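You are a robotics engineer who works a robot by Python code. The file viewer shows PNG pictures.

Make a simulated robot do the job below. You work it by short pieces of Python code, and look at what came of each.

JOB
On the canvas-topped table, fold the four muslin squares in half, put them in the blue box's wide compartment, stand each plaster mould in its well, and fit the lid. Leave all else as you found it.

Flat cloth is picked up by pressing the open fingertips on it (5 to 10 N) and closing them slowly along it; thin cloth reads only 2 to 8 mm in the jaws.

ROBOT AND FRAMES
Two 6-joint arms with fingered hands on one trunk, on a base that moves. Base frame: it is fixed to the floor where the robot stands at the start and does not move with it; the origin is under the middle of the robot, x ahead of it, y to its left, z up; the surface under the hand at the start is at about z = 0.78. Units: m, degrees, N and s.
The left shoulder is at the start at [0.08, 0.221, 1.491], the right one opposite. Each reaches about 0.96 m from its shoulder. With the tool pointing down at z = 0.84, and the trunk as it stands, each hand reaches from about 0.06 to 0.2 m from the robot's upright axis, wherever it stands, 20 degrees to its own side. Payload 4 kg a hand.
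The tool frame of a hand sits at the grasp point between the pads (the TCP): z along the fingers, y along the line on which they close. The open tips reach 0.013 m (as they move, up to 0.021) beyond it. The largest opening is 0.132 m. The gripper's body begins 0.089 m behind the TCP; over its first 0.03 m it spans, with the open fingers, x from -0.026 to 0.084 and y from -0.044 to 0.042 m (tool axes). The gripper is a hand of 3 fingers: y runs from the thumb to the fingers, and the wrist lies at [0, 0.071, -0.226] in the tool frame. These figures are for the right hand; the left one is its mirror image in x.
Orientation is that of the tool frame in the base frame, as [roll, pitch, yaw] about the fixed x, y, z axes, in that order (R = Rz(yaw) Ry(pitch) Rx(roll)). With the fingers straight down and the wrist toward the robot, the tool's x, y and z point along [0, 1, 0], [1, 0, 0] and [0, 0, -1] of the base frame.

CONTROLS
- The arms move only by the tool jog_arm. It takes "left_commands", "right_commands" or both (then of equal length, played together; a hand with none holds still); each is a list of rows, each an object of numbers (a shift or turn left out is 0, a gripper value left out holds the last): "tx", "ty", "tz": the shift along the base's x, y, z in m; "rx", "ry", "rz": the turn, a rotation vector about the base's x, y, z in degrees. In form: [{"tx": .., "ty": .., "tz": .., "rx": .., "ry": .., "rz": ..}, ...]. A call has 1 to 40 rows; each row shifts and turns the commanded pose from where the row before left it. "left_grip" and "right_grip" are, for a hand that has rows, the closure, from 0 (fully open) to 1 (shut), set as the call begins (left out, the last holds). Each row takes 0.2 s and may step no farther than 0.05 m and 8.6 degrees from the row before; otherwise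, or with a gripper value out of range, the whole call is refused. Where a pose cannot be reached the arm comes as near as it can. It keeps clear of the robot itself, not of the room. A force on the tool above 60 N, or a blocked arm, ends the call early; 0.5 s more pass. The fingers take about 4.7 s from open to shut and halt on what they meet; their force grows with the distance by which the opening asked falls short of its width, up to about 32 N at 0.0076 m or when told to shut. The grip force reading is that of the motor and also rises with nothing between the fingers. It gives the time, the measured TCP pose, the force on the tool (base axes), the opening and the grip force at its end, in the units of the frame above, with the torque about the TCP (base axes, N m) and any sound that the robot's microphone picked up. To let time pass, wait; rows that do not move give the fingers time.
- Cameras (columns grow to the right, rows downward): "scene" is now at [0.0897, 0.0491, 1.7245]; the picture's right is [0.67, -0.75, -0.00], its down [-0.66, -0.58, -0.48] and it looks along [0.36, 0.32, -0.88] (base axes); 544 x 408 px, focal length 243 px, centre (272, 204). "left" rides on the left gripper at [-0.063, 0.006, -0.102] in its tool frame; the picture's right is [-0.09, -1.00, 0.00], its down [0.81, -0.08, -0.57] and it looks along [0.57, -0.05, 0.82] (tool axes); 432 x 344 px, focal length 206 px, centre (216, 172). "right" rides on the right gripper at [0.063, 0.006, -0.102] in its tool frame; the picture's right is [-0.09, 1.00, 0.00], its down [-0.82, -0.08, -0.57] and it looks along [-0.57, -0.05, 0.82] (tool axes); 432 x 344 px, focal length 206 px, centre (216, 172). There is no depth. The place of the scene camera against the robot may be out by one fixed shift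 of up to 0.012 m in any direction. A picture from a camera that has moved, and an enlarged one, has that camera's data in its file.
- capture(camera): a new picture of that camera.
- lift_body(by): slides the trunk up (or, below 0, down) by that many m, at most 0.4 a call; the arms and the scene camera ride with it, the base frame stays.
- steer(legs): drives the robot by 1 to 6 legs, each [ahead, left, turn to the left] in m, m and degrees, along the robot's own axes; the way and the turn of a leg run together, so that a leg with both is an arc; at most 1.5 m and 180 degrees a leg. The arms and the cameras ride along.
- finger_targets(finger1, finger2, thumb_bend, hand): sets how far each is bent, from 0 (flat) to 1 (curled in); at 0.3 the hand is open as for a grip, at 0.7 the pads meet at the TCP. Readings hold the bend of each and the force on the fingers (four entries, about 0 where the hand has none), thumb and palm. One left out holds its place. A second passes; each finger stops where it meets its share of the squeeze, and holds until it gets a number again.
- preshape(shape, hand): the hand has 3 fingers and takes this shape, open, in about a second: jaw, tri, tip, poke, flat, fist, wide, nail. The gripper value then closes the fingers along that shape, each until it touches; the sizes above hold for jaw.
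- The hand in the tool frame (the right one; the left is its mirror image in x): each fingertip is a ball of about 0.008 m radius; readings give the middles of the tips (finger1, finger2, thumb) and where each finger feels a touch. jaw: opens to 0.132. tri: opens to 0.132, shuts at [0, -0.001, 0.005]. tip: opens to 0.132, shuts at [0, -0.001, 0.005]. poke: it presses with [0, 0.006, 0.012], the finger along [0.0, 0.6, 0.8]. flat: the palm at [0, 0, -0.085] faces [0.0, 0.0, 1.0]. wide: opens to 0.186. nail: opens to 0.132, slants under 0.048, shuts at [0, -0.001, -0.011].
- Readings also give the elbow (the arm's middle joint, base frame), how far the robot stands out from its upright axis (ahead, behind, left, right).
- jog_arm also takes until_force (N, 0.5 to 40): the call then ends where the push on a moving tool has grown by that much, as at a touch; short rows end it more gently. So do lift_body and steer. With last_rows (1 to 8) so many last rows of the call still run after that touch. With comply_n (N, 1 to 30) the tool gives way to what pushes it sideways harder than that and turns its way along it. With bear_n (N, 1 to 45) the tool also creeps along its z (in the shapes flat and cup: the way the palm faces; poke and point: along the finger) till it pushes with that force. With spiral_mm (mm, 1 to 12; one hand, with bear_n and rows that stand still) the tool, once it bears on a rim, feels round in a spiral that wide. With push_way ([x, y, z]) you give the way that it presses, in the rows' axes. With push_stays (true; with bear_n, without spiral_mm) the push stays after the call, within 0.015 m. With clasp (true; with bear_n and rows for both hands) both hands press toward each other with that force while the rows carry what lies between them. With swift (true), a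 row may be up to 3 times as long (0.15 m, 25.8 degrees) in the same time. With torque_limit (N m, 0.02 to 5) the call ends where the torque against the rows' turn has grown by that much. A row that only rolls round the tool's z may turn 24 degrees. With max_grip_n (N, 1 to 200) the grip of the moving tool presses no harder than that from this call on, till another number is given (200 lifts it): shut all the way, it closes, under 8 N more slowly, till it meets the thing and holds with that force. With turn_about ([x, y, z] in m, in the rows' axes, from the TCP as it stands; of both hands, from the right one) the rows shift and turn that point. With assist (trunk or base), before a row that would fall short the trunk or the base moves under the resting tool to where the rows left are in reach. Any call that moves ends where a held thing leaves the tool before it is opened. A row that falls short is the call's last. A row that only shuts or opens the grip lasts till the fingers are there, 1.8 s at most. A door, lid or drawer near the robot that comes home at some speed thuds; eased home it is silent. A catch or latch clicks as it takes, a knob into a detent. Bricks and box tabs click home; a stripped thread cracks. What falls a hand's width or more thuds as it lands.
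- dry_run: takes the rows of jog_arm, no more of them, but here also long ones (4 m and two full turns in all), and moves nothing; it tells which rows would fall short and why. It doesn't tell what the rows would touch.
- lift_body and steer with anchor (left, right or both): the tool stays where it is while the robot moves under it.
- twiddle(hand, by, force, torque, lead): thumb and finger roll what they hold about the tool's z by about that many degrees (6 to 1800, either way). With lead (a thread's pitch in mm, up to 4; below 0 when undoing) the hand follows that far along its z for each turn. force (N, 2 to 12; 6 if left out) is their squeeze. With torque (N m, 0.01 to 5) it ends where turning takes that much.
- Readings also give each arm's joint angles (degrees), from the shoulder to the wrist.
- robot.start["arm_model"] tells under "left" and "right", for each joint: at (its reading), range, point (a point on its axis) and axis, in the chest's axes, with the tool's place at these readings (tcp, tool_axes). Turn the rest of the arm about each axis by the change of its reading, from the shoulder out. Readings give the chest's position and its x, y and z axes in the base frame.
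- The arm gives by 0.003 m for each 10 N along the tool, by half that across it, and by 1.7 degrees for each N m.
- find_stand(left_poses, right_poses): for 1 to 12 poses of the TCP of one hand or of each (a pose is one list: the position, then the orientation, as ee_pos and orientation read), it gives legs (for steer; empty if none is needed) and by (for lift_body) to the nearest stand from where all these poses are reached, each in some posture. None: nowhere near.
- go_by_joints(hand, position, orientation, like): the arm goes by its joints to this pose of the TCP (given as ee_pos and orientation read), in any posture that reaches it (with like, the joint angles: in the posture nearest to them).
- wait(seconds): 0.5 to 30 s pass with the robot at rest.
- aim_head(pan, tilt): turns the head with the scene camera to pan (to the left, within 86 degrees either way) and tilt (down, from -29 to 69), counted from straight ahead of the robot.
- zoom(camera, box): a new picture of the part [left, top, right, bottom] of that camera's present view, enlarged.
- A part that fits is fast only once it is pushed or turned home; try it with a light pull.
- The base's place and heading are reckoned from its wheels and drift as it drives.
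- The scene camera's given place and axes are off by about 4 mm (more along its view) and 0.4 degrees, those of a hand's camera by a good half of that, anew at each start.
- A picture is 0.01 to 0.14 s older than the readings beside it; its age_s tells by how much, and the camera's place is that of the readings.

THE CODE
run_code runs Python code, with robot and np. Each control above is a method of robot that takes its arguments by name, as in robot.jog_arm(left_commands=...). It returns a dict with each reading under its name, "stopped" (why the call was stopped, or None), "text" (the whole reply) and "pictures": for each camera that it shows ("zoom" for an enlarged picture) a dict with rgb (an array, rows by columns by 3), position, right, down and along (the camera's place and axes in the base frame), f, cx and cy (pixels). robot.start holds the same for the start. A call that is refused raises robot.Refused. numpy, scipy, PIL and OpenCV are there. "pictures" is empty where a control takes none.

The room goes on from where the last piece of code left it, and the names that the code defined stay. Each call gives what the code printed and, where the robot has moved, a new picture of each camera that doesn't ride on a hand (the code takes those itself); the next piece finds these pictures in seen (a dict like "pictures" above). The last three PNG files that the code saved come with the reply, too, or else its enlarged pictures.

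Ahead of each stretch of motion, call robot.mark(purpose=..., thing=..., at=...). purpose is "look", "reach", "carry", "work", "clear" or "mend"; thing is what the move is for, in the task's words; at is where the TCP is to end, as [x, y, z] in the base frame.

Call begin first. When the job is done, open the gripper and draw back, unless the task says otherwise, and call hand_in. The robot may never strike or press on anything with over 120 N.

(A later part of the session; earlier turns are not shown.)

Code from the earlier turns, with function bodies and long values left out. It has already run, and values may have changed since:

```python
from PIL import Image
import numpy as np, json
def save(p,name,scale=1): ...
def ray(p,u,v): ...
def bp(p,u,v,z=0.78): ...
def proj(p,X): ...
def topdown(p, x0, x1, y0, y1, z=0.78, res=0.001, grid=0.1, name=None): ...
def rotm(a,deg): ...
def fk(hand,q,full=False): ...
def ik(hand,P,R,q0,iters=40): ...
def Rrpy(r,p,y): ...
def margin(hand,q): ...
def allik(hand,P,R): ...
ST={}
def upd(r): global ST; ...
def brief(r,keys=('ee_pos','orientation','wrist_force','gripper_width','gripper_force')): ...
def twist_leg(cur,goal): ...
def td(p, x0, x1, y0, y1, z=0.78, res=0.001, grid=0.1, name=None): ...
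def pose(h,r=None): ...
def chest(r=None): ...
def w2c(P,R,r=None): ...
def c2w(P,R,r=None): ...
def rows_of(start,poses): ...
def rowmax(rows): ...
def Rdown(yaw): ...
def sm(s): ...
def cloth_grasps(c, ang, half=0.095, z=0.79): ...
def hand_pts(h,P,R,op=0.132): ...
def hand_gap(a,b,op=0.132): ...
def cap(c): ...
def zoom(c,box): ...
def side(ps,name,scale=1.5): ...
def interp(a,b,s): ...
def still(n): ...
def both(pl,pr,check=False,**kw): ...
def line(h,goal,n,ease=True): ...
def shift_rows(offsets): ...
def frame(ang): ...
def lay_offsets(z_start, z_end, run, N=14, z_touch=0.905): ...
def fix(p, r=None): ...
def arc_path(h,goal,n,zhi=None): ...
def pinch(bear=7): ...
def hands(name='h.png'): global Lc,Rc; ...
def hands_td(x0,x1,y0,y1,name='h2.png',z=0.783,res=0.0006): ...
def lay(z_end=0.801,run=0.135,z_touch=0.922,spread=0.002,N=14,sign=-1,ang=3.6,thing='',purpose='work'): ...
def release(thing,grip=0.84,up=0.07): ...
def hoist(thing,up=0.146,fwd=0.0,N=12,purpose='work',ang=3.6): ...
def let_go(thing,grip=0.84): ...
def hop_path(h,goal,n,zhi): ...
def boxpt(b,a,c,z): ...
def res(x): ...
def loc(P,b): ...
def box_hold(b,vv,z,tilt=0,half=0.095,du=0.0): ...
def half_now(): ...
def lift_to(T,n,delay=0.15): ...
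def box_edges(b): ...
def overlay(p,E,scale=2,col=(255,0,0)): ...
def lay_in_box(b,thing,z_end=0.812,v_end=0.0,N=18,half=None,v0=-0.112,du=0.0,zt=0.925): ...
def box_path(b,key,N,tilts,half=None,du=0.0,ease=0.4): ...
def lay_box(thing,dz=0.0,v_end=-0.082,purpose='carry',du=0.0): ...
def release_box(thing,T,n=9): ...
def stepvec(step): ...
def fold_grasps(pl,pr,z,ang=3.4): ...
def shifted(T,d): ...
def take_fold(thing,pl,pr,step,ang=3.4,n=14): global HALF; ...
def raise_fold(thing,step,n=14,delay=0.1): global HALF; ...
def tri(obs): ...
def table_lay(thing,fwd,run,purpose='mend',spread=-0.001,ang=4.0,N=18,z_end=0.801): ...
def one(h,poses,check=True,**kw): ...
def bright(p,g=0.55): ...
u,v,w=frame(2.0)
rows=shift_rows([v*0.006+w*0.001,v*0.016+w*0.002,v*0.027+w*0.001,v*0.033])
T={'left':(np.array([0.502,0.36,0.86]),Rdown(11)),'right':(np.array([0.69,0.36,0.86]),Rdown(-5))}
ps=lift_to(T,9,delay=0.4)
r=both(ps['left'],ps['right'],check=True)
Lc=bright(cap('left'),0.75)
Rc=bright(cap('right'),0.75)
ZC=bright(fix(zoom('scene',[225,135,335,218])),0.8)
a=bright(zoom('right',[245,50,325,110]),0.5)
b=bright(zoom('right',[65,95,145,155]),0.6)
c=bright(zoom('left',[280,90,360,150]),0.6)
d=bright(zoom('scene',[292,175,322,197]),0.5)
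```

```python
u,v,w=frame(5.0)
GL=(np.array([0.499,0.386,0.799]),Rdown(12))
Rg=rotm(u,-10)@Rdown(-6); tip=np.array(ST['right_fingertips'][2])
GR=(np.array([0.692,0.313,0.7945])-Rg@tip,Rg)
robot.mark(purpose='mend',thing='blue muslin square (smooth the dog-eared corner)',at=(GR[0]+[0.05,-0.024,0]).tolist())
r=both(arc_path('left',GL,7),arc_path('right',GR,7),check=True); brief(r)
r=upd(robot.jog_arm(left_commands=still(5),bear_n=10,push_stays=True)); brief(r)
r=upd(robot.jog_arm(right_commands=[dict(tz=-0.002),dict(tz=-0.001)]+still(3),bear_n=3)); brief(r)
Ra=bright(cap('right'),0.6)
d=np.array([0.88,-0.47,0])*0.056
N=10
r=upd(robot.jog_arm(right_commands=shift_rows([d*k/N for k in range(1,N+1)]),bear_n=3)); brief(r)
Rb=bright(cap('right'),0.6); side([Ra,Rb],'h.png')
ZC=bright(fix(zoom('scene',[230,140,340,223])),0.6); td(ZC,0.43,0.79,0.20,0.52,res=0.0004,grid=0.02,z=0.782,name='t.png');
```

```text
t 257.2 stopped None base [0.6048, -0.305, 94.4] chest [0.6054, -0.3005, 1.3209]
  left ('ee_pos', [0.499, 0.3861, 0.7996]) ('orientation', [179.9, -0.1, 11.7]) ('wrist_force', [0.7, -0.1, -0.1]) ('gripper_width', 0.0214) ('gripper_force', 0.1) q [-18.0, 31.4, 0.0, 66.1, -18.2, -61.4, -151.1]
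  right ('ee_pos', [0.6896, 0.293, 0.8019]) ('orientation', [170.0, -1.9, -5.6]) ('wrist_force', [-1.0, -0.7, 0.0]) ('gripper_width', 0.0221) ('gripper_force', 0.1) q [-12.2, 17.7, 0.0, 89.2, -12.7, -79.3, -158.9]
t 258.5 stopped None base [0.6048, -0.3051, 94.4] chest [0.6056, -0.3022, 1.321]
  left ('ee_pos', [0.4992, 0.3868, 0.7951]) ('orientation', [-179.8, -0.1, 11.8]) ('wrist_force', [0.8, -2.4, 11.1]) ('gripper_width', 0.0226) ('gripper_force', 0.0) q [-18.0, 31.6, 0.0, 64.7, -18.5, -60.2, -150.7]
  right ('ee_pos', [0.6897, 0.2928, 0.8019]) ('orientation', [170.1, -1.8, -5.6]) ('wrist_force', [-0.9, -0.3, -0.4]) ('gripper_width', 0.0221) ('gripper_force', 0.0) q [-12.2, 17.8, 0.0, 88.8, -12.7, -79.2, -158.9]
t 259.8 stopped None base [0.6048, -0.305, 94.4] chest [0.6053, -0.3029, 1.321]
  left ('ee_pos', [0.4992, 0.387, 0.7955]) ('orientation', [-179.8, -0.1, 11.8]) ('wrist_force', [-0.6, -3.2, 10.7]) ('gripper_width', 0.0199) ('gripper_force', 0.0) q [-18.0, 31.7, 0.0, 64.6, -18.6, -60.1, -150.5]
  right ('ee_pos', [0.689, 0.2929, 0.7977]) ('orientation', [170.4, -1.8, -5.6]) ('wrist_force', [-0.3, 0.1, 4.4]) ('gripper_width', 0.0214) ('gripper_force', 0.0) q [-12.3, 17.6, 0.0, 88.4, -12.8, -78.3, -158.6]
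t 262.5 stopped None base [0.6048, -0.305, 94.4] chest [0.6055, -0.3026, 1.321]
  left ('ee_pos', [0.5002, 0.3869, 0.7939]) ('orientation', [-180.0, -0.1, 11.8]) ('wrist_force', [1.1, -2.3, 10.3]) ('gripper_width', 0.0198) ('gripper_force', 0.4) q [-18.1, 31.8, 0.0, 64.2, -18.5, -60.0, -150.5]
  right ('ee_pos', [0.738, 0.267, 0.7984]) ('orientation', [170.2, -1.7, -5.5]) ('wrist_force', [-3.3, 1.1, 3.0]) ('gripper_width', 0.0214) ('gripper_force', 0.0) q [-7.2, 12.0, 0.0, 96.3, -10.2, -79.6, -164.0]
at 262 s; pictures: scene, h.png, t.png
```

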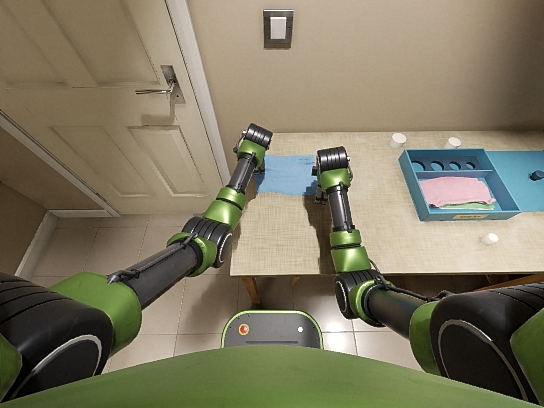

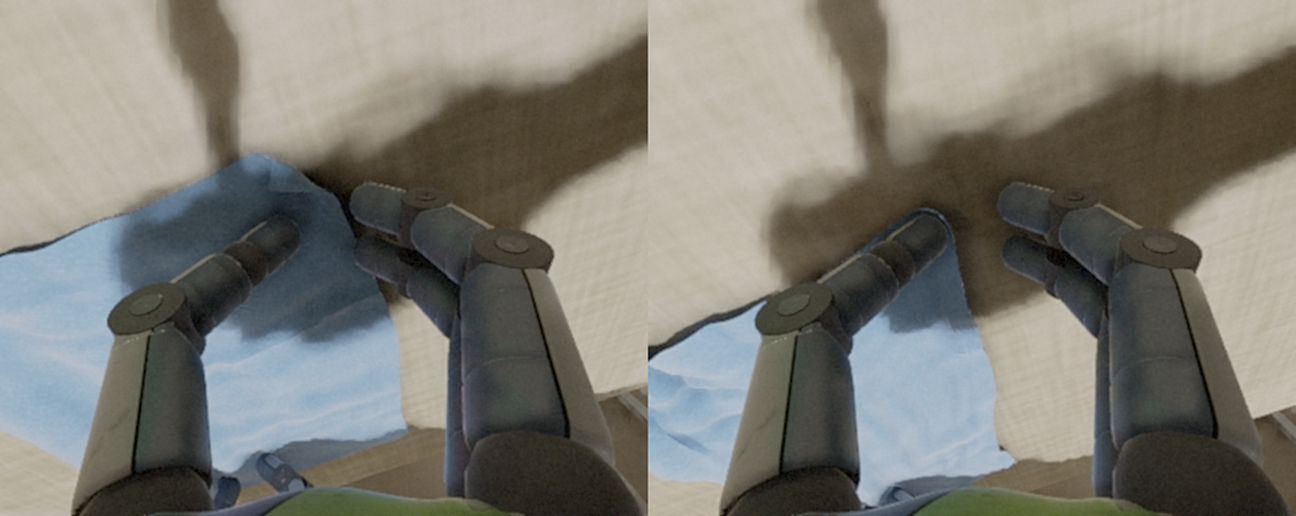

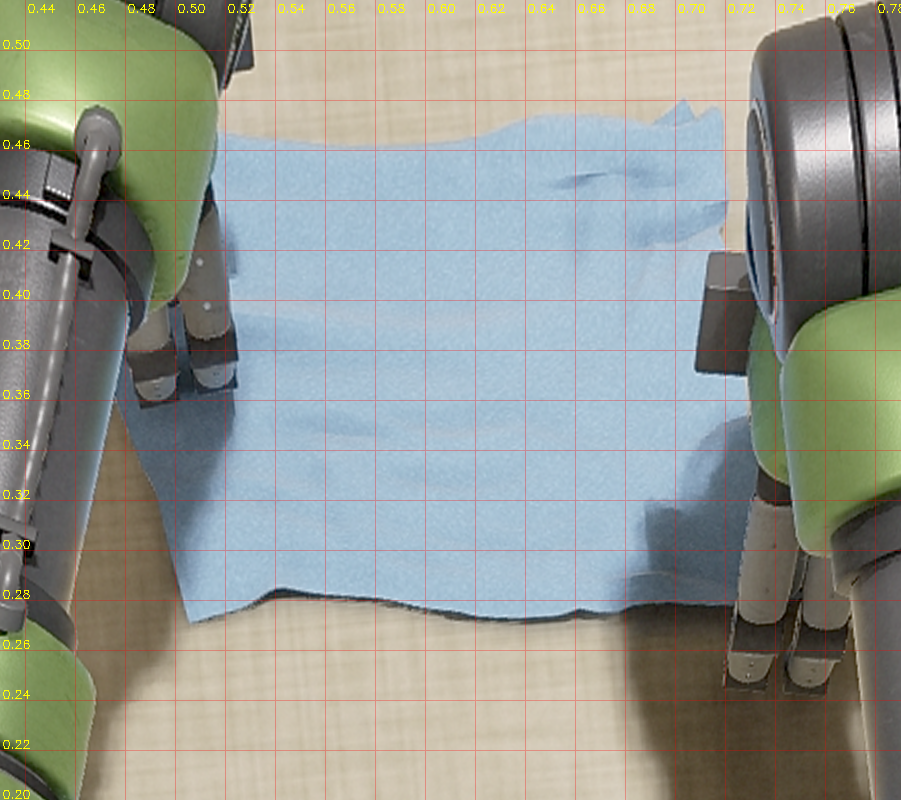

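```python
d=np.array([0.88,-0.47,0])*0.032
r=upd(robot.jog_arm(right_commands=shift_rows([d*k/6 for k in range(1,7)]),bear_n=3)); brief(r)
Ra=bright(cap('right'),0.6)
goal=(np.array([0.70,0.36,0.86]),Rdown(-4)); a=pose('right'); ps=[]
for z,s in zip((0.806,0.82,0.838,0.852,0.858,0.86,0.86),(0,0,0.1,0.35,0.65,0.9,1)):
    P,R=interp(a,goal,s); P[2]=z; ps.append((P,R))
r=one('right',ps); brief(r)
Rb=bright(cap('right'),0.6); side([Ra,Rb],'h.png')
Lc=bright(cap('left'),0.75); Rc=Rb; hands_td(0.43,0.78,0.22,0.52)
ZC=bright(fix(zoom('scene',[230,140,340,223])),0.6); td(ZC,0.43,0.79,0.20,0.52,res=0.0004,grid=0.02,z=0.782,name='t.png');
```

```text
t 264.2 stopped None base [0.6048, -0.305, 94.4] chest [0.6058, -0.3026, 1.321]
  left ('ee_pos', [0.5001, 0.3871, 0.794]) ('orientation', [-179.9, -0.1, 11.7]) ('wrist_force', [0.3, -1.4, 10.2]) ('gripper_width', 0.02) ('gripper_force', 0.7) q [-18.1, 31.8, 0.0, 64.2, -18.5, -60.0, -150.5]
  right ('ee_pos', [0.7664, 0.252, 0.7975]) ('orientation', [170.2, -1.7, -5.6]) ('wrist_force', [-2.4, 0.0, 1.9]) ('gripper_width', 0.0218) ('gripper_force', 0.1) q [-3.9, 9.1, 0.0, 100.0, -8.6, -79.9, -167.2]
t 266.0 stopped None base [0.6048, -0.305, 94.3] chest [0.6056, -0.3018, 1.3209]
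  left ('ee_pos', [0.5001, 0.3873, 0.794]) ('orientation', [-179.9, -0.1, 11.7]) ('wrist_force', [0.6, -1.5, 10.2]) ('gripper_width', 0.0202) ('gripper_force', 1.1) q [-18.1, 31.7, 0.0, 64.4, -18.5, -60.1, -150.6]
  right ('ee_pos', [0.7002, 0.3591, 0.8588]) ('orientation', [179.9, -0.3, -4.1]) ('wrist_force', [0.6, -0.4, -0.4]) ('gripper_width', 0.0223) ('gripper_force', 0.0) q [-9.8, 22.7, 0.0, 89.8, -12.4, -74.4, -162.6]
at 266 s; pictures: scene, h.png, h2.png, t.png
```

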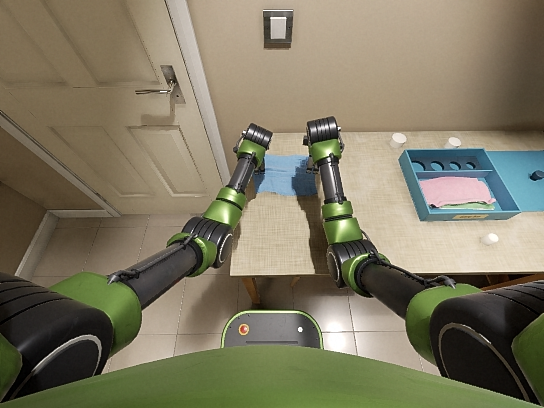

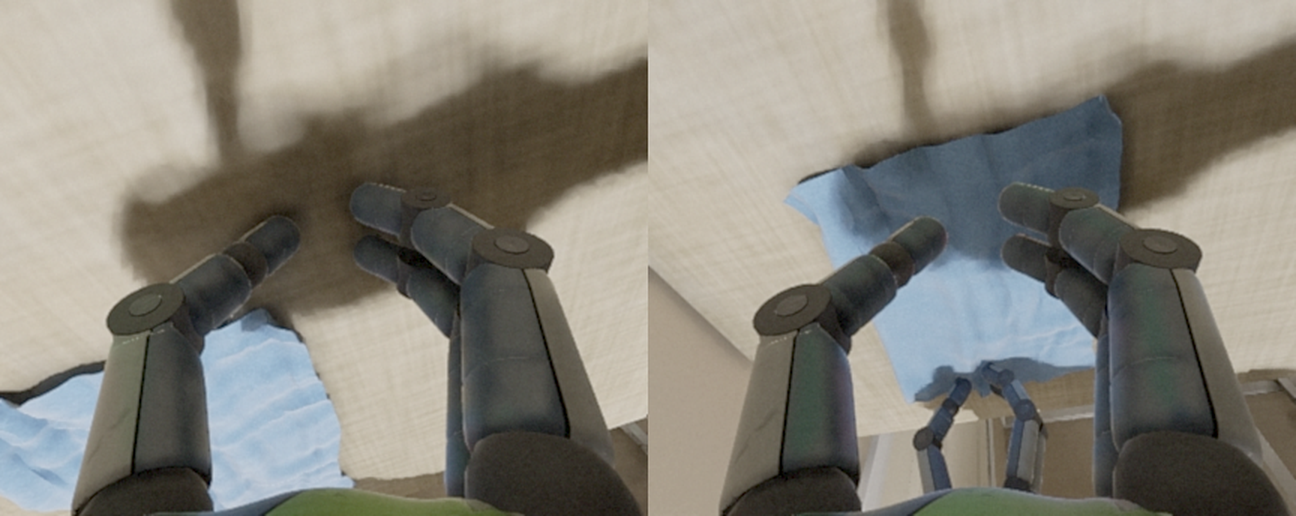

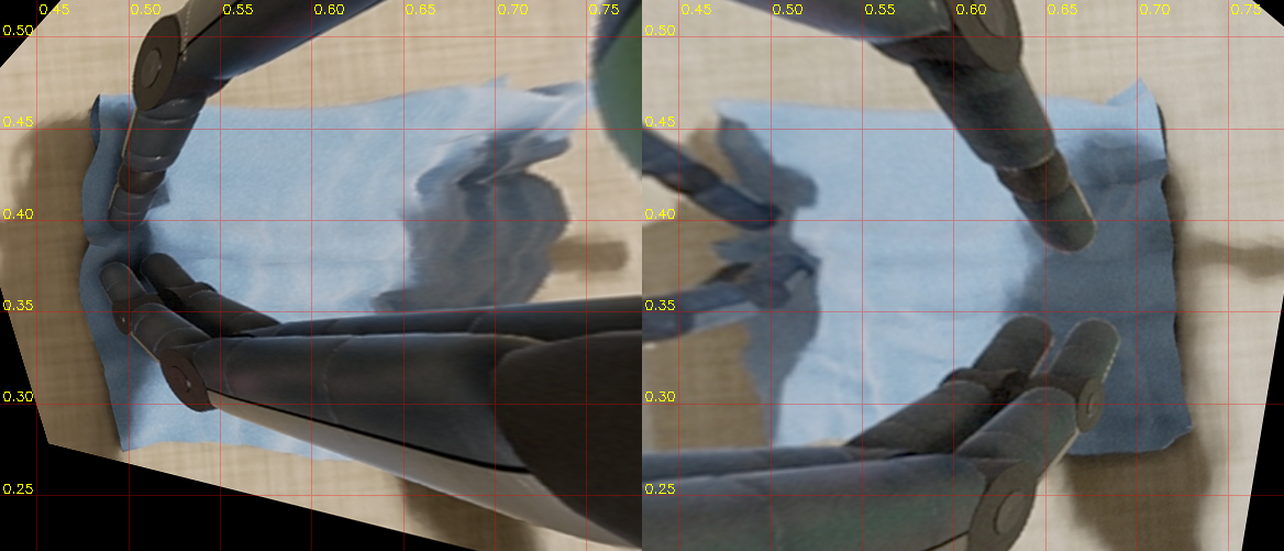

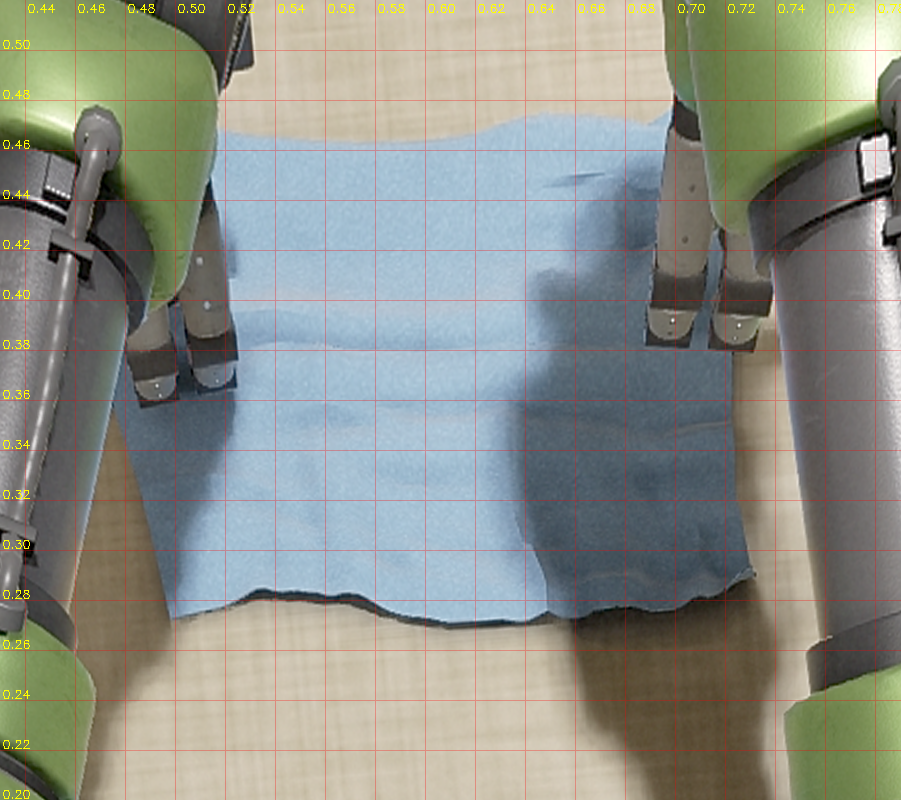

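```python
a=bright(zoom('right',[265,50,345,114]),0.5); b=bright(zoom('right',[75,95,155,159]),0.6); c=bright(zoom('left',[250,90,410,218]),0.6); d=bright(zoom('left',[0,20,200,180]),0.6)
im=np.vstack([np.hstack([b['rgb'],a['rgb']]),np.hstack([d['rgb'],c['rgb']])]); Image.fromarray(im).resize((1400,1115),Image.LANCZOS).save('z.png')
```

```text
at 266 s; pictures: z.png
```

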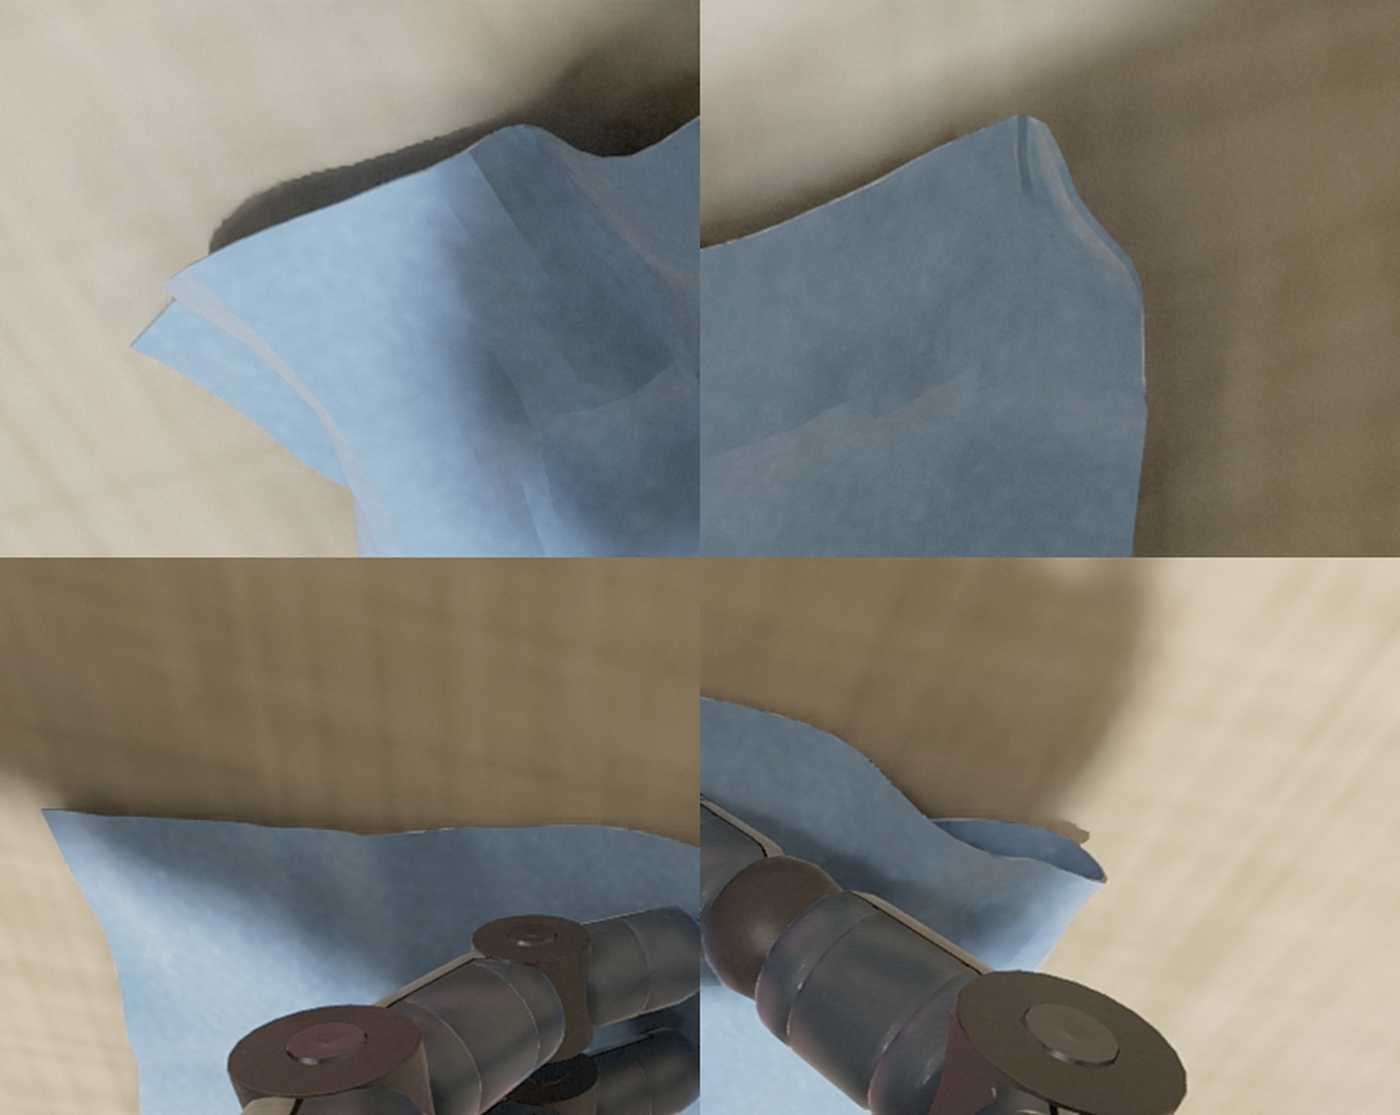

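```python
goal=(np.array([0.690,0.394,0.799]),Rdown(-5))
robot.mark(purpose='reach',thing='blue muslin square',at=goal[0].tolist())
r=one('right',arc_path('right',goal,7)); brief(r)
pinch(bear=7)
hands('h0.png')
hoist('blue muslin square (fold in half)',up=0.15,fwd=0.0)
hands()
ZC=bright(fix(zoom('scene',[232,120,328,192])),0.7); save(ZC,'z.png',1.6)
```

```text
t 268.0 stopped None base [0.6048, -0.305, 94.4] chest [0.6056, -0.3018, 1.321]
  left ('ee_pos', [0.5001, 0.3873, 0.794]) ('orientation', [-179.9, -0.1, 11.7]) ('wrist_force', [0.1, -1.6, 9.9]) ('gripper_width', 0.0202) ('gripper_force', 0.4) q [-18.1, 31.7, 0.0, 64.4, -18.5, -60.1, -150.6]
  right ('ee_pos', [0.6899, 0.394, 0.7991]) ('orientation', [179.9, 0.3, -4.6]) ('wrist_force', [-0.2, -0.3, 0.5]) ('gripper_width', 0.0223) ('gripper_force', 0.0) q [-9.8, 26.7, 0.0, 73.4, -13.4, -62.2, -158.9]
t 269.2 stopped None base [0.6048, -0.305, 94.3] chest [0.6055, -0.3026, 1.3211]
  left ('ee_pos', [0.5002, 0.3866, 0.7943]) ('orientation', [-179.8, -0.2, 11.7]) ('wrist_force', [1.0, -0.1, 6.6]) ('gripper_width', 0.0196) ('gripper_force', 0.4) q [-18.1, 31.6, 0.0, 64.5, -18.5, -60.0, -150.5]
  right ('ee_pos', [0.6901, 0.3945, 0.7942]) ('orientation', [179.9, 0.4, -4.6]) ('wrist_force', [0.1, -2.2, 8.6]) ('gripper_width', 0.0226) ('gripper_force', 0.0) q [-9.7, 26.9, 0.0, 72.3, -13.3, -61.3, -158.7]
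t 271.2 stopped None base [0.6048, -0.305, 94.4] chest [0.6055, -0.3024, 1.3209]
  left ('ee_pos', [0.4995, 0.3861, 0.7923]) ('orientation', [-179.9, -0.1, 11.7]) ('wrist_force', [2.2, -1.4, 6.5]) ('gripper_width', 0.0074) ('gripper_force', 32.3) q [-18.0, 31.6, 0.0, 64.3, -18.5, -59.9, -150.5]
  right ('ee_pos', [0.6895, 0.3946, 0.794]) ('orientation', [179.9, 0.4, -4.6]) ('wrist_force', [-0.9, -2.2, 5.5]) ('gripper_width', 0.0) ('gripper_force', 31.7) q [-9.7, 26.8, 0.0, 72.3, -13.3, -61.3, -158.7]
[[-0.0115, 0.0047, 0.0024], [0.0118, 0.0041, 0.0013], [-0.0006, -0.0025, -0.0018]] [[0.012, 0.0101, 0.0031], [-0.0125, 0.0067, 0.0052], [0.0006, 0.0002, 0.001]]
t 272.8 stopped stopped in row 6 (left hand): the held thing left the tool; the commanded pose is now the measured one base [0.6048, -0.305, 94.4] chest [0.6053, -0.3002, 1.3209]
  left ('ee_pos', [0.4994, 0.3864, 0.8518]) ('orientation', [180.0, -0.1, 11.7]) ('wrist_force', [1.0, 0.1, -1.4]) ('gripper_width', 0.0) ('gripper_force', 2.8) q [-18.1, 32.2, 0.0, 73.5, -17.1, -69.1, -153.8]
  right ('ee_pos', [0.6904, 0.3948, 0.8541]) ('orientation', [-180.0, 0.3, -5.1]) ('wrist_force', [-0.3, -0.6, -0.9]) ('gripper_width', 0.0) ('gripper_force', 32.5) q [-9.8, 28.0, 0.0, 80.8, -12.8, -70.7, -160.5]
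at 273 s; pictures: scene, h0.png, h.png, z.png
```

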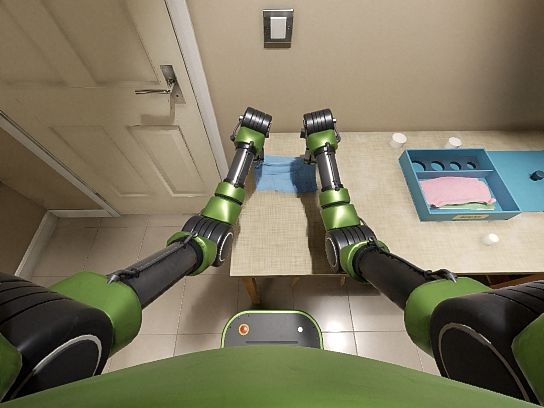

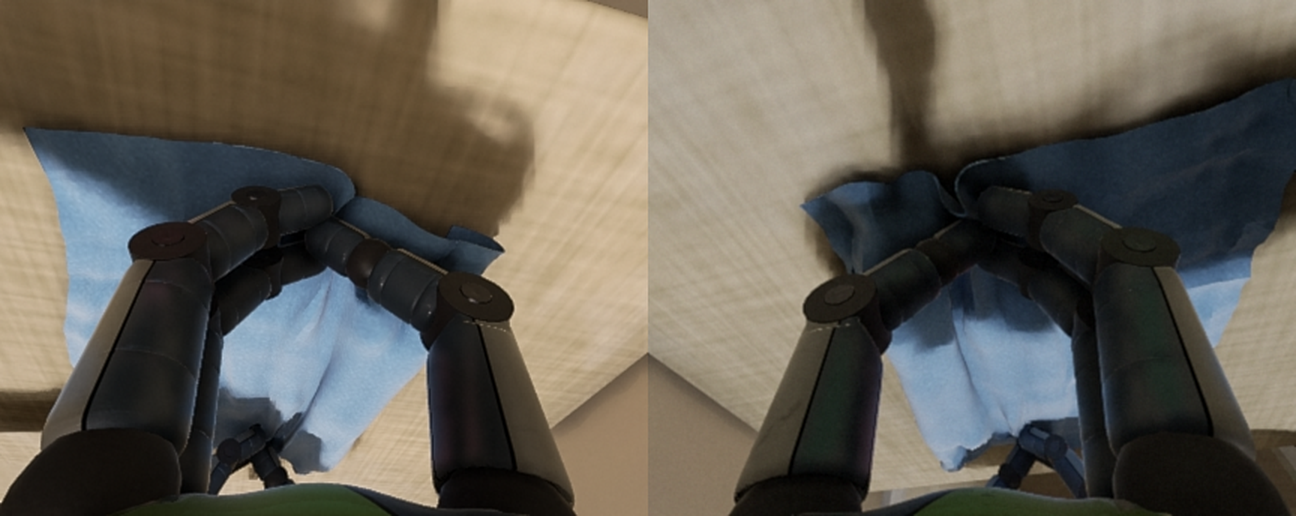

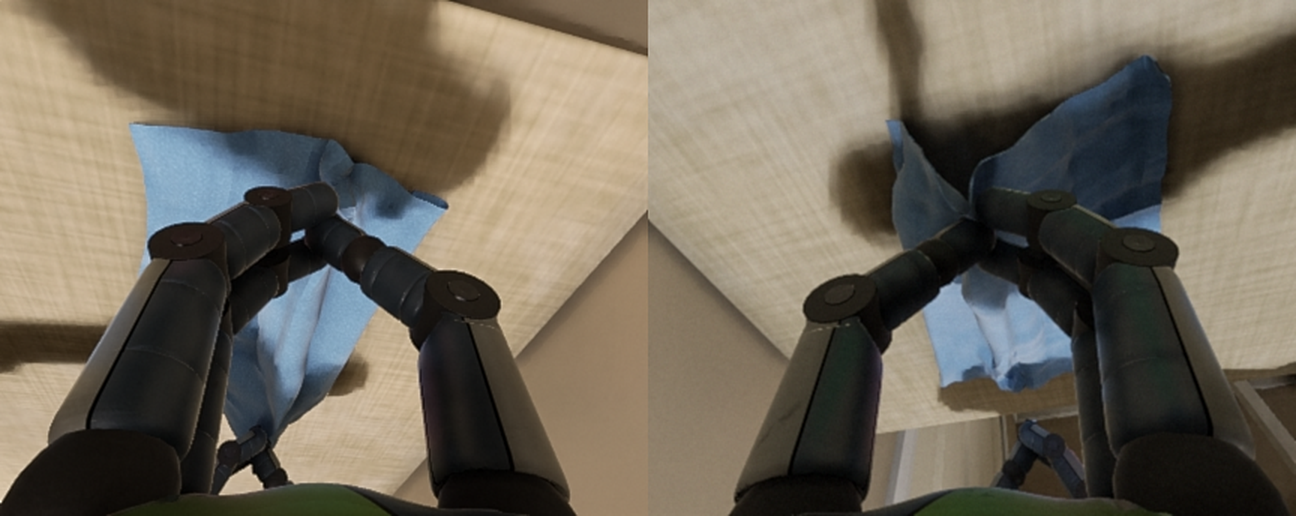

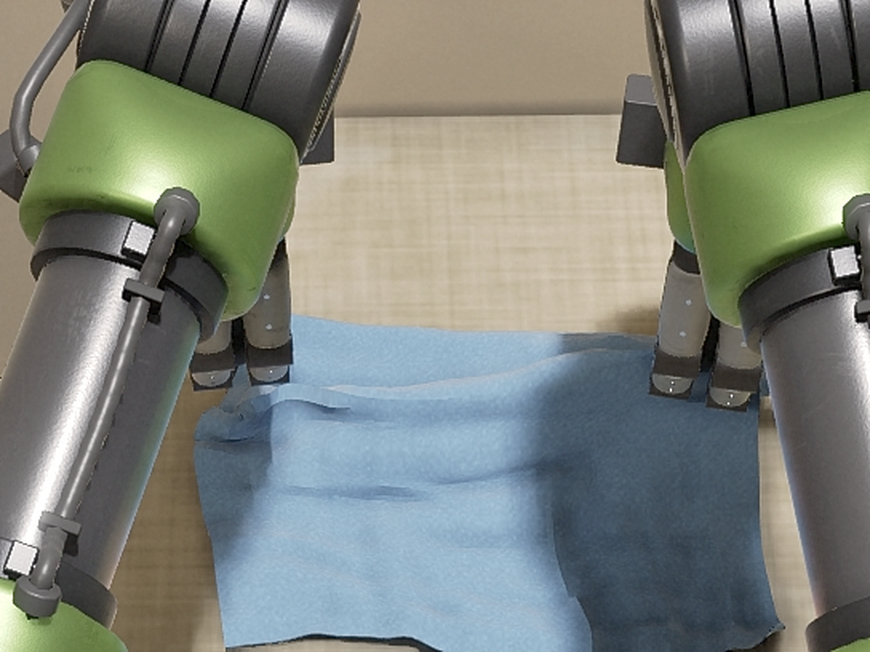

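```python
b=bright(zoom('left',[70,60,330,255]),0.7); save(b,'h.png',2.2)
side([td(b,0.45,0.62,0.25,0.50,res=0.0003,grid=0.02,z=0.783),td(ZC,0.45,0.62,0.25,0.50,res=0.0003,grid=0.02,z=0.783)],'h2.png',1.1)
```

```text
at 273 s; pictures: h.png, h2.png
```

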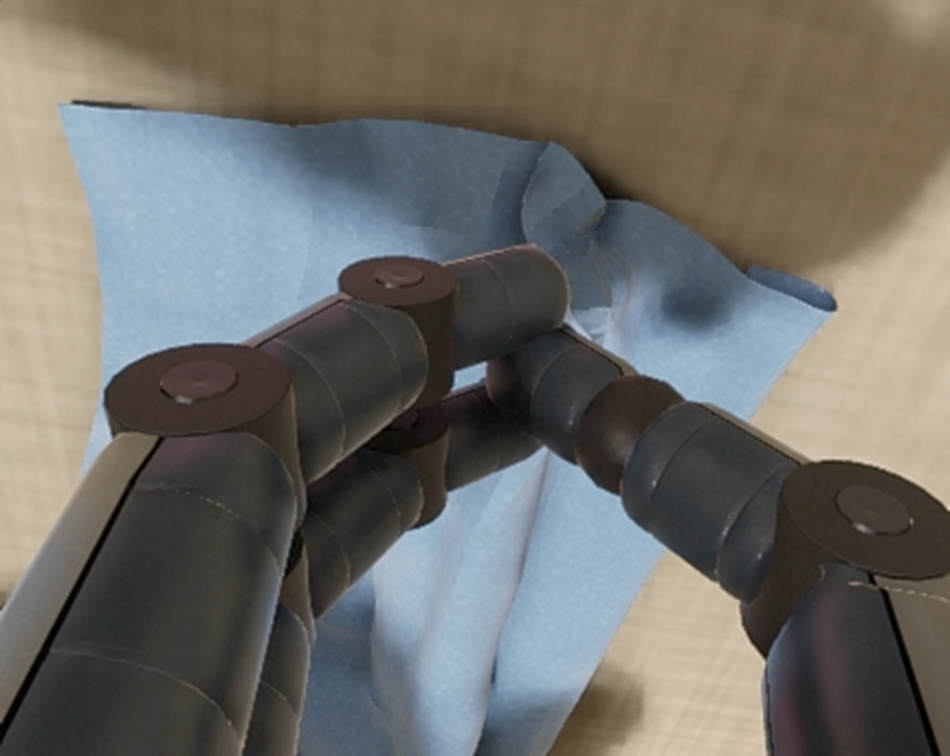

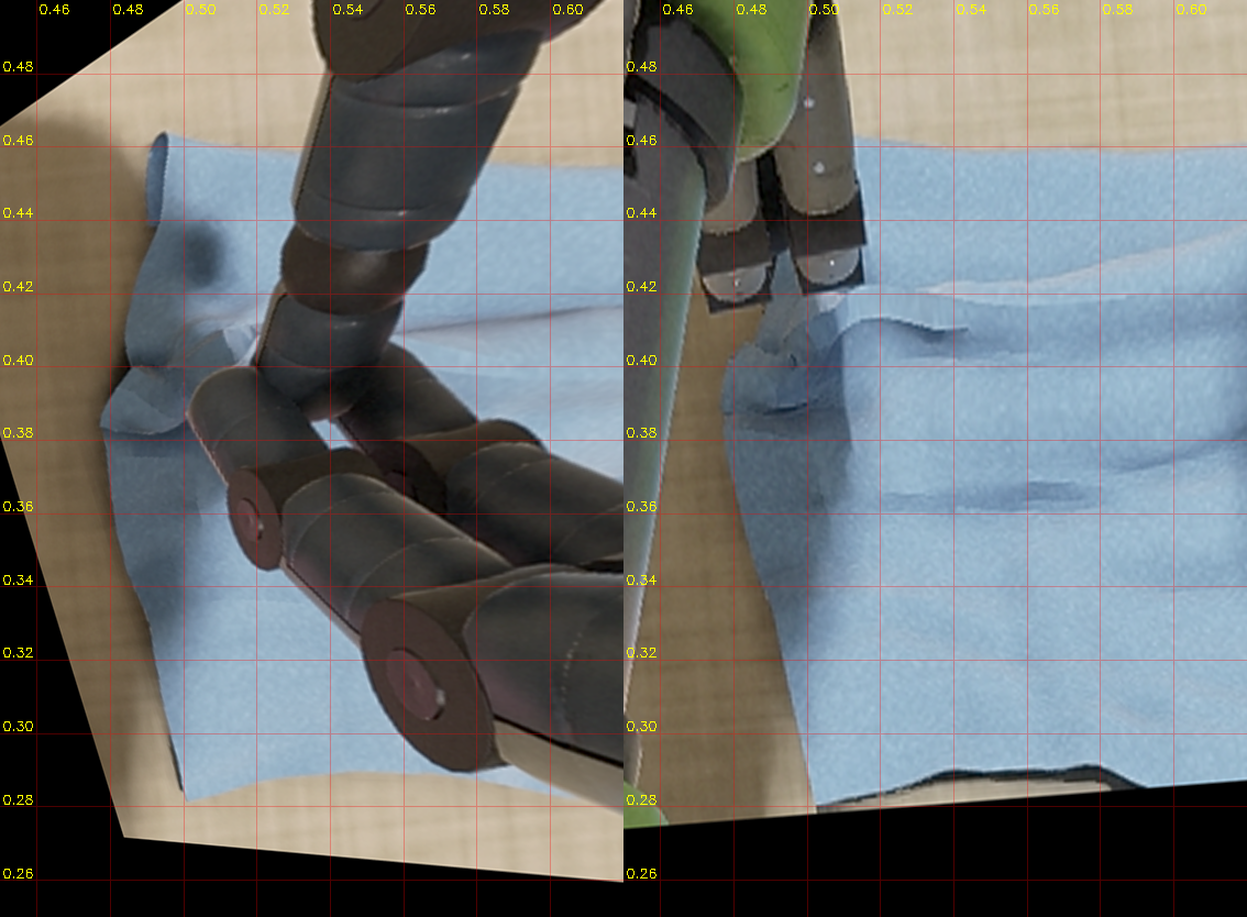

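```python
goal=(np.array([0.511,0.392,0.800]),Rdown(10))
robot.mark(purpose='mend',thing='blue muslin square (pinch again)',at=goal[0].tolist())
a=pose('left'); ps=[]
for z,s in zip((0.85,0.845,0.835,0.822,0.811,0.803,0.80),(0.3,0.7,1,1,1,1,1)):
    P,R=interp(a,goal,s); P[2]=z; ps.append((P,R))
r=one('left',ps,grip=0.80); brief(r)
La=bright(cap('left'),0.7)
r=upd(robot.jog_arm(left_commands=still(5),bear_n=7)); brief(r)
r=upd(robot.jog_arm(left_commands=still(2),bear_n=7,left_grip=1)); brief(r); print(r['left_fingertips'])
Lb=bright(cap('left'),0.7)
c=(pose('left')[0]+pose('right')[0])/2; u,v,w=frame(3.0); half=0.0905
C=np.array([c[0],c[1]+0.01,0.945])
T={'left':(C-half*u,Rdown(11)),'right':(C+half*u,Rdown(-5))}
robot.mark(purpose='work',thing='blue muslin square (fold in half)',at=T['right'][0].tolist())
N=13; ps={'left':[],'right':[]}; a={h:pose(h) for h in T}
for k in range(1,N+1):
    s=0.6*sm(k/N)+0.4*k/N
    zl=a['left'][0][2]+(0.945-a['left'][0][2])*s
    P,R=interp(a['left'],T['left'],s); P[2]=zl; ps['left'].append((P,R))
    P,R=interp(a['right'],T['right'],s); P[2]=max(a['right'][0][2],zl); ps['right'].append((P,R))
r=both(ps['left'],ps['right'],check=True); brief(r)
side([La,Lb],'h0.png'); hands()
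ZC=bright(fix(zoom('scene',[232,120,328,192])),0.7); save(ZC,'z.png',1.6)
```

```text
t 274.8 stopped None base [0.6048, -0.305, 94.4] chest [0.6054, -0.2999, 1.3209]
  left ('ee_pos', [0.5113, 0.3921, 0.8001]) ('orientation', [179.8, 0.0, 10.1]) ('wrist_force', [0.4, -0.3, -0.5]) ('gripper_width', 0.0268) ('gripper_force', 0.1) q [-18.9, 33.0, 0.0, 63.6, -17.9, -60.4, -151.7]
  right ('ee_pos', [0.6906, 0.3949, 0.8541]) ('orientation', [179.9, 0.2, -5.1]) ('wrist_force', [-0.2, 0.0, -0.8]) ('gripper_width', 0.0) ('gripper_force', 31.9) q [-9.8, 28.0, 0.0, 80.9, -12.9, -70.8, -160.5]
t 276.2 stopped None base [0.6048, -0.3051, 94.4] chest [0.6053, -0.3014, 1.3209]
  left ('ee_pos', [0.5107, 0.3921, 0.795]) ('orientation', [179.7, 0.1, 10.1]) ('wrist_force', [-0.4, -2.0, 8.2]) ('gripper_width', 0.0276) ('gripper_force', 0.1) q [-18.8, 33.2, 0.0, 62.1, -18.0, -59.5, -151.4]
  right ('ee_pos', [0.6905, 0.3945, 0.8544]) ('orientation', [-180.0, 0.2, -5.1]) ('wrist_force', [-0.4, 0.0, -1.0]) ('gripper_width', 0.0) ('gripper_force', 31.6) q [-9.8, 28.0, 0.0, 80.6, -12.9, -70.6, -160.5]
t 278.5 stopped None base [0.6048, -0.305, 94.4] chest [0.6055, -0.3009, 1.3209]
  left ('ee_pos', [0.5112, 0.3918, 0.7953]) ('orientation', [179.8, -0.1, 10.1]) ('wrist_force', [1.5, -1.0, 4.6]) ('gripper_width', 0.0) ('gripper_force', 31.8) q [-18.8, 33.0, 0.0, 62.6, -17.9, -59.5, -151.4]
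  right ('ee_pos', [0.6905, 0.3946, 0.8544]) ('orientation', [179.9, 0.3, -5.1]) ('wrist_force', [-1.1, 0.1, -0.8]) ('gripper_width', 0.0) ('gripper_force', 31.7) q [-9.8, 28.0, 0.0, 80.7, -12.8, -70.7, -160.5]
[[-0.0115, 0.009, 0.0044], [0.0119, 0.0049, 0.0057], [0.0002, -0.0032, 0.0037]]
t 281.9 stopped None base [0.6048, -0.305, 94.4] chest [0.6054, -0.2997, 1.3209]
  left ('ee_pos', [0.5105, 0.399, 0.9427]) ('orientation', [-179.8, -0.1, 11.0]) ('wrist_force', [0.8, -0.2, -1.0]) ('gripper_width', 0.0) ('gripper_force', 31.8) q [-18.8, 38.3, 0.0, 78.5, -16.3, -79.6, -157.0]
  right ('ee_pos', [0.6912, 0.4078, 0.9448]) ('orientation', [180.0, -0.2, -5.1]) ('wrist_force', [-0.8, 0.5, -0.7]) ('gripper_width', 0.0) ('gripper_force', 32.2) q [-9.6, 34.3, 0.0, 86.0, -12.5, -81.9, -163.5]
at 282 s; pictures: scene, h0.png, h.png, z.png
```

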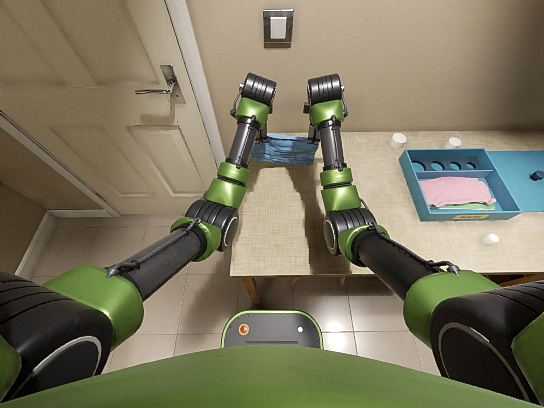

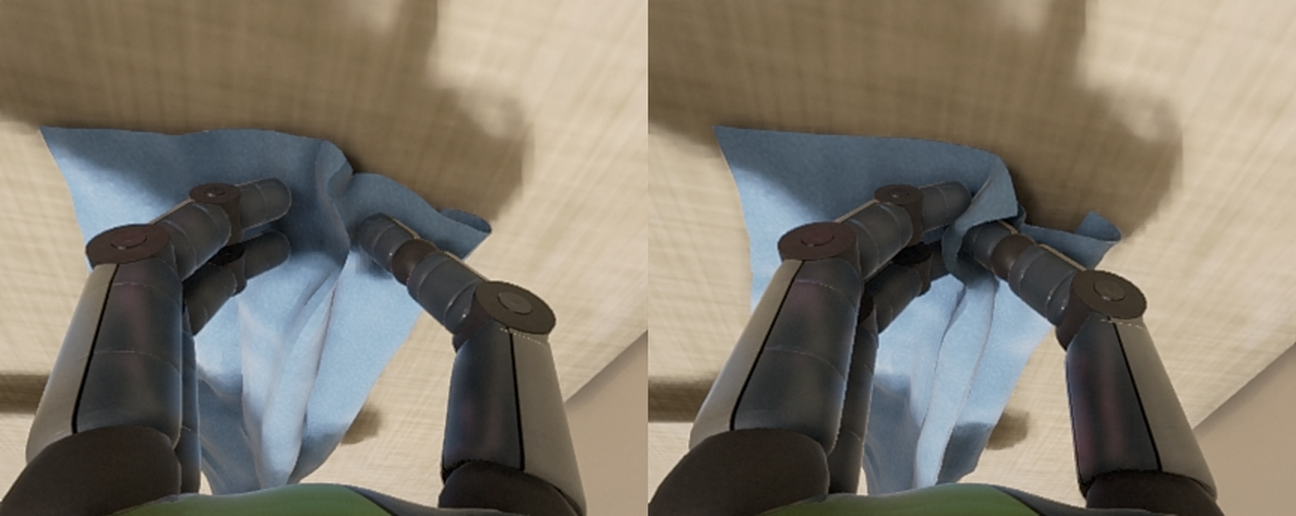

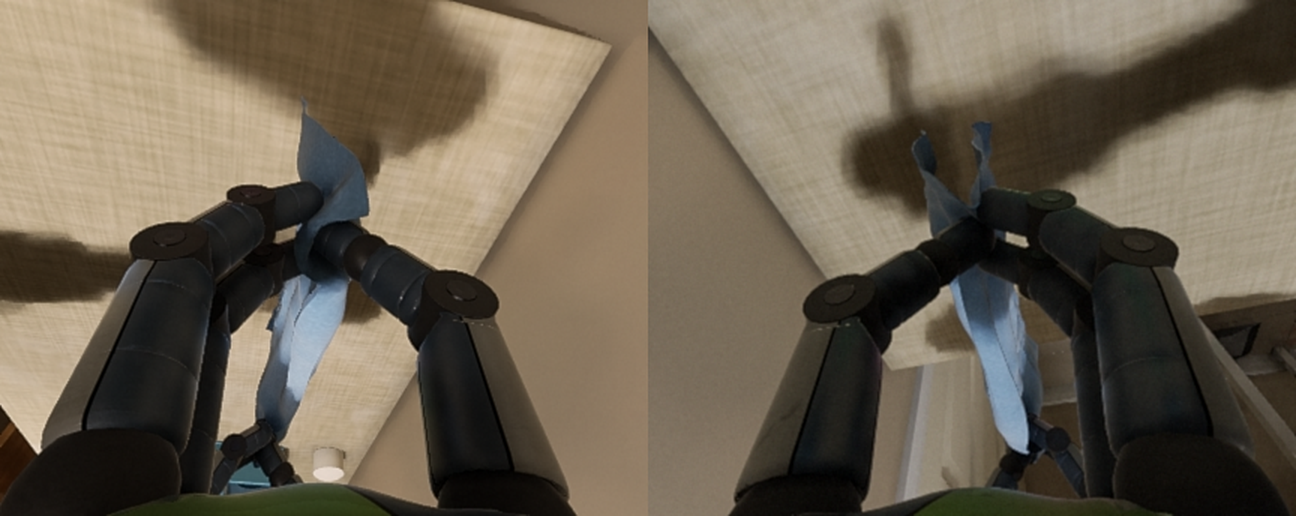

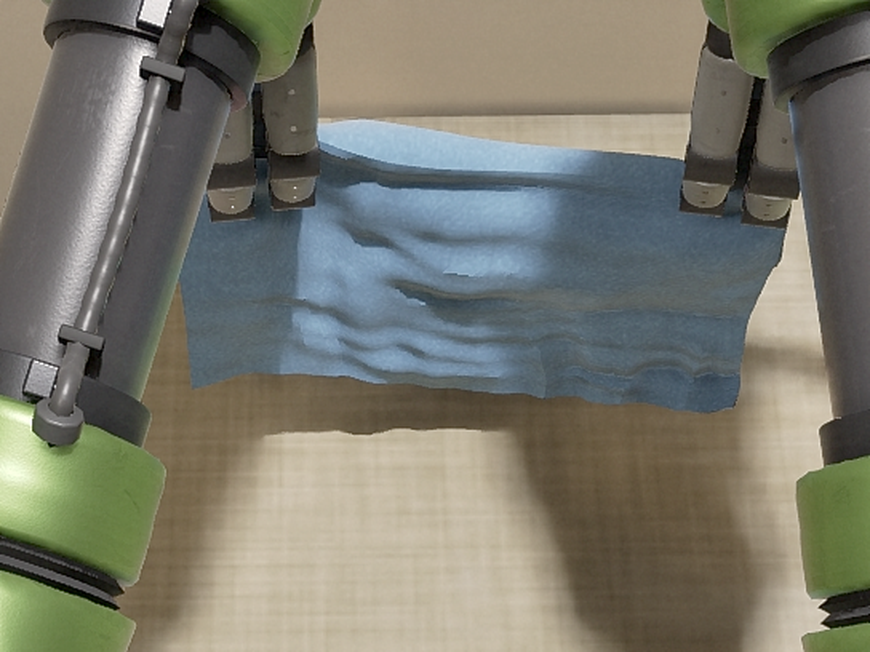

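```python
lay(thing='blue muslin square (fold in half)',z_touch=0.915,spread=0.0015,run=0.14,ang=3.0)
Lc=bright(cap('left'),0.8);Rc=bright(cap('right'),0.8); side([Lc,Rc],'h.png'); hands_td(0.43,0.79,0.21,0.47)
ZC=bright(fix(zoom('scene',[225,150,335,233])),0.8); td(ZC,0.43,0.79,0.21,0.47,res=0.0004,grid=0.05,z=0.783,name='t.png');
```

```text
t 285.6 stopped None base [0.6048, -0.305, 94.4] chest [0.6054, -0.3014, 1.3209]
  left ('ee_pos', [0.5158, 0.2584, 0.799]) ('orientation', [-179.6, -0.1, 11.2]) ('wrist_force', [1.4, 0.1, -0.4]) ('gripper_width', 0.0) ('gripper_force', 32.2) q [-23.8, 11.9, 0.0, 95.1, -20.2, -71.7, -149.2]
  right ('ee_pos', [0.6999, 0.268, 0.8026]) ('orientation', [-179.9, -0.2, -5.1]) ('wrist_force', [-0.7, 0.7, -0.7]) ('gripper_width', 0.0) ('gripper_force', 32.6) q [-13.0, 7.4, 0.0, 101.5, -15.2, -71.6, -157.6]
at 286 s; pictures: scene, h.png, h2.png, t.png
```

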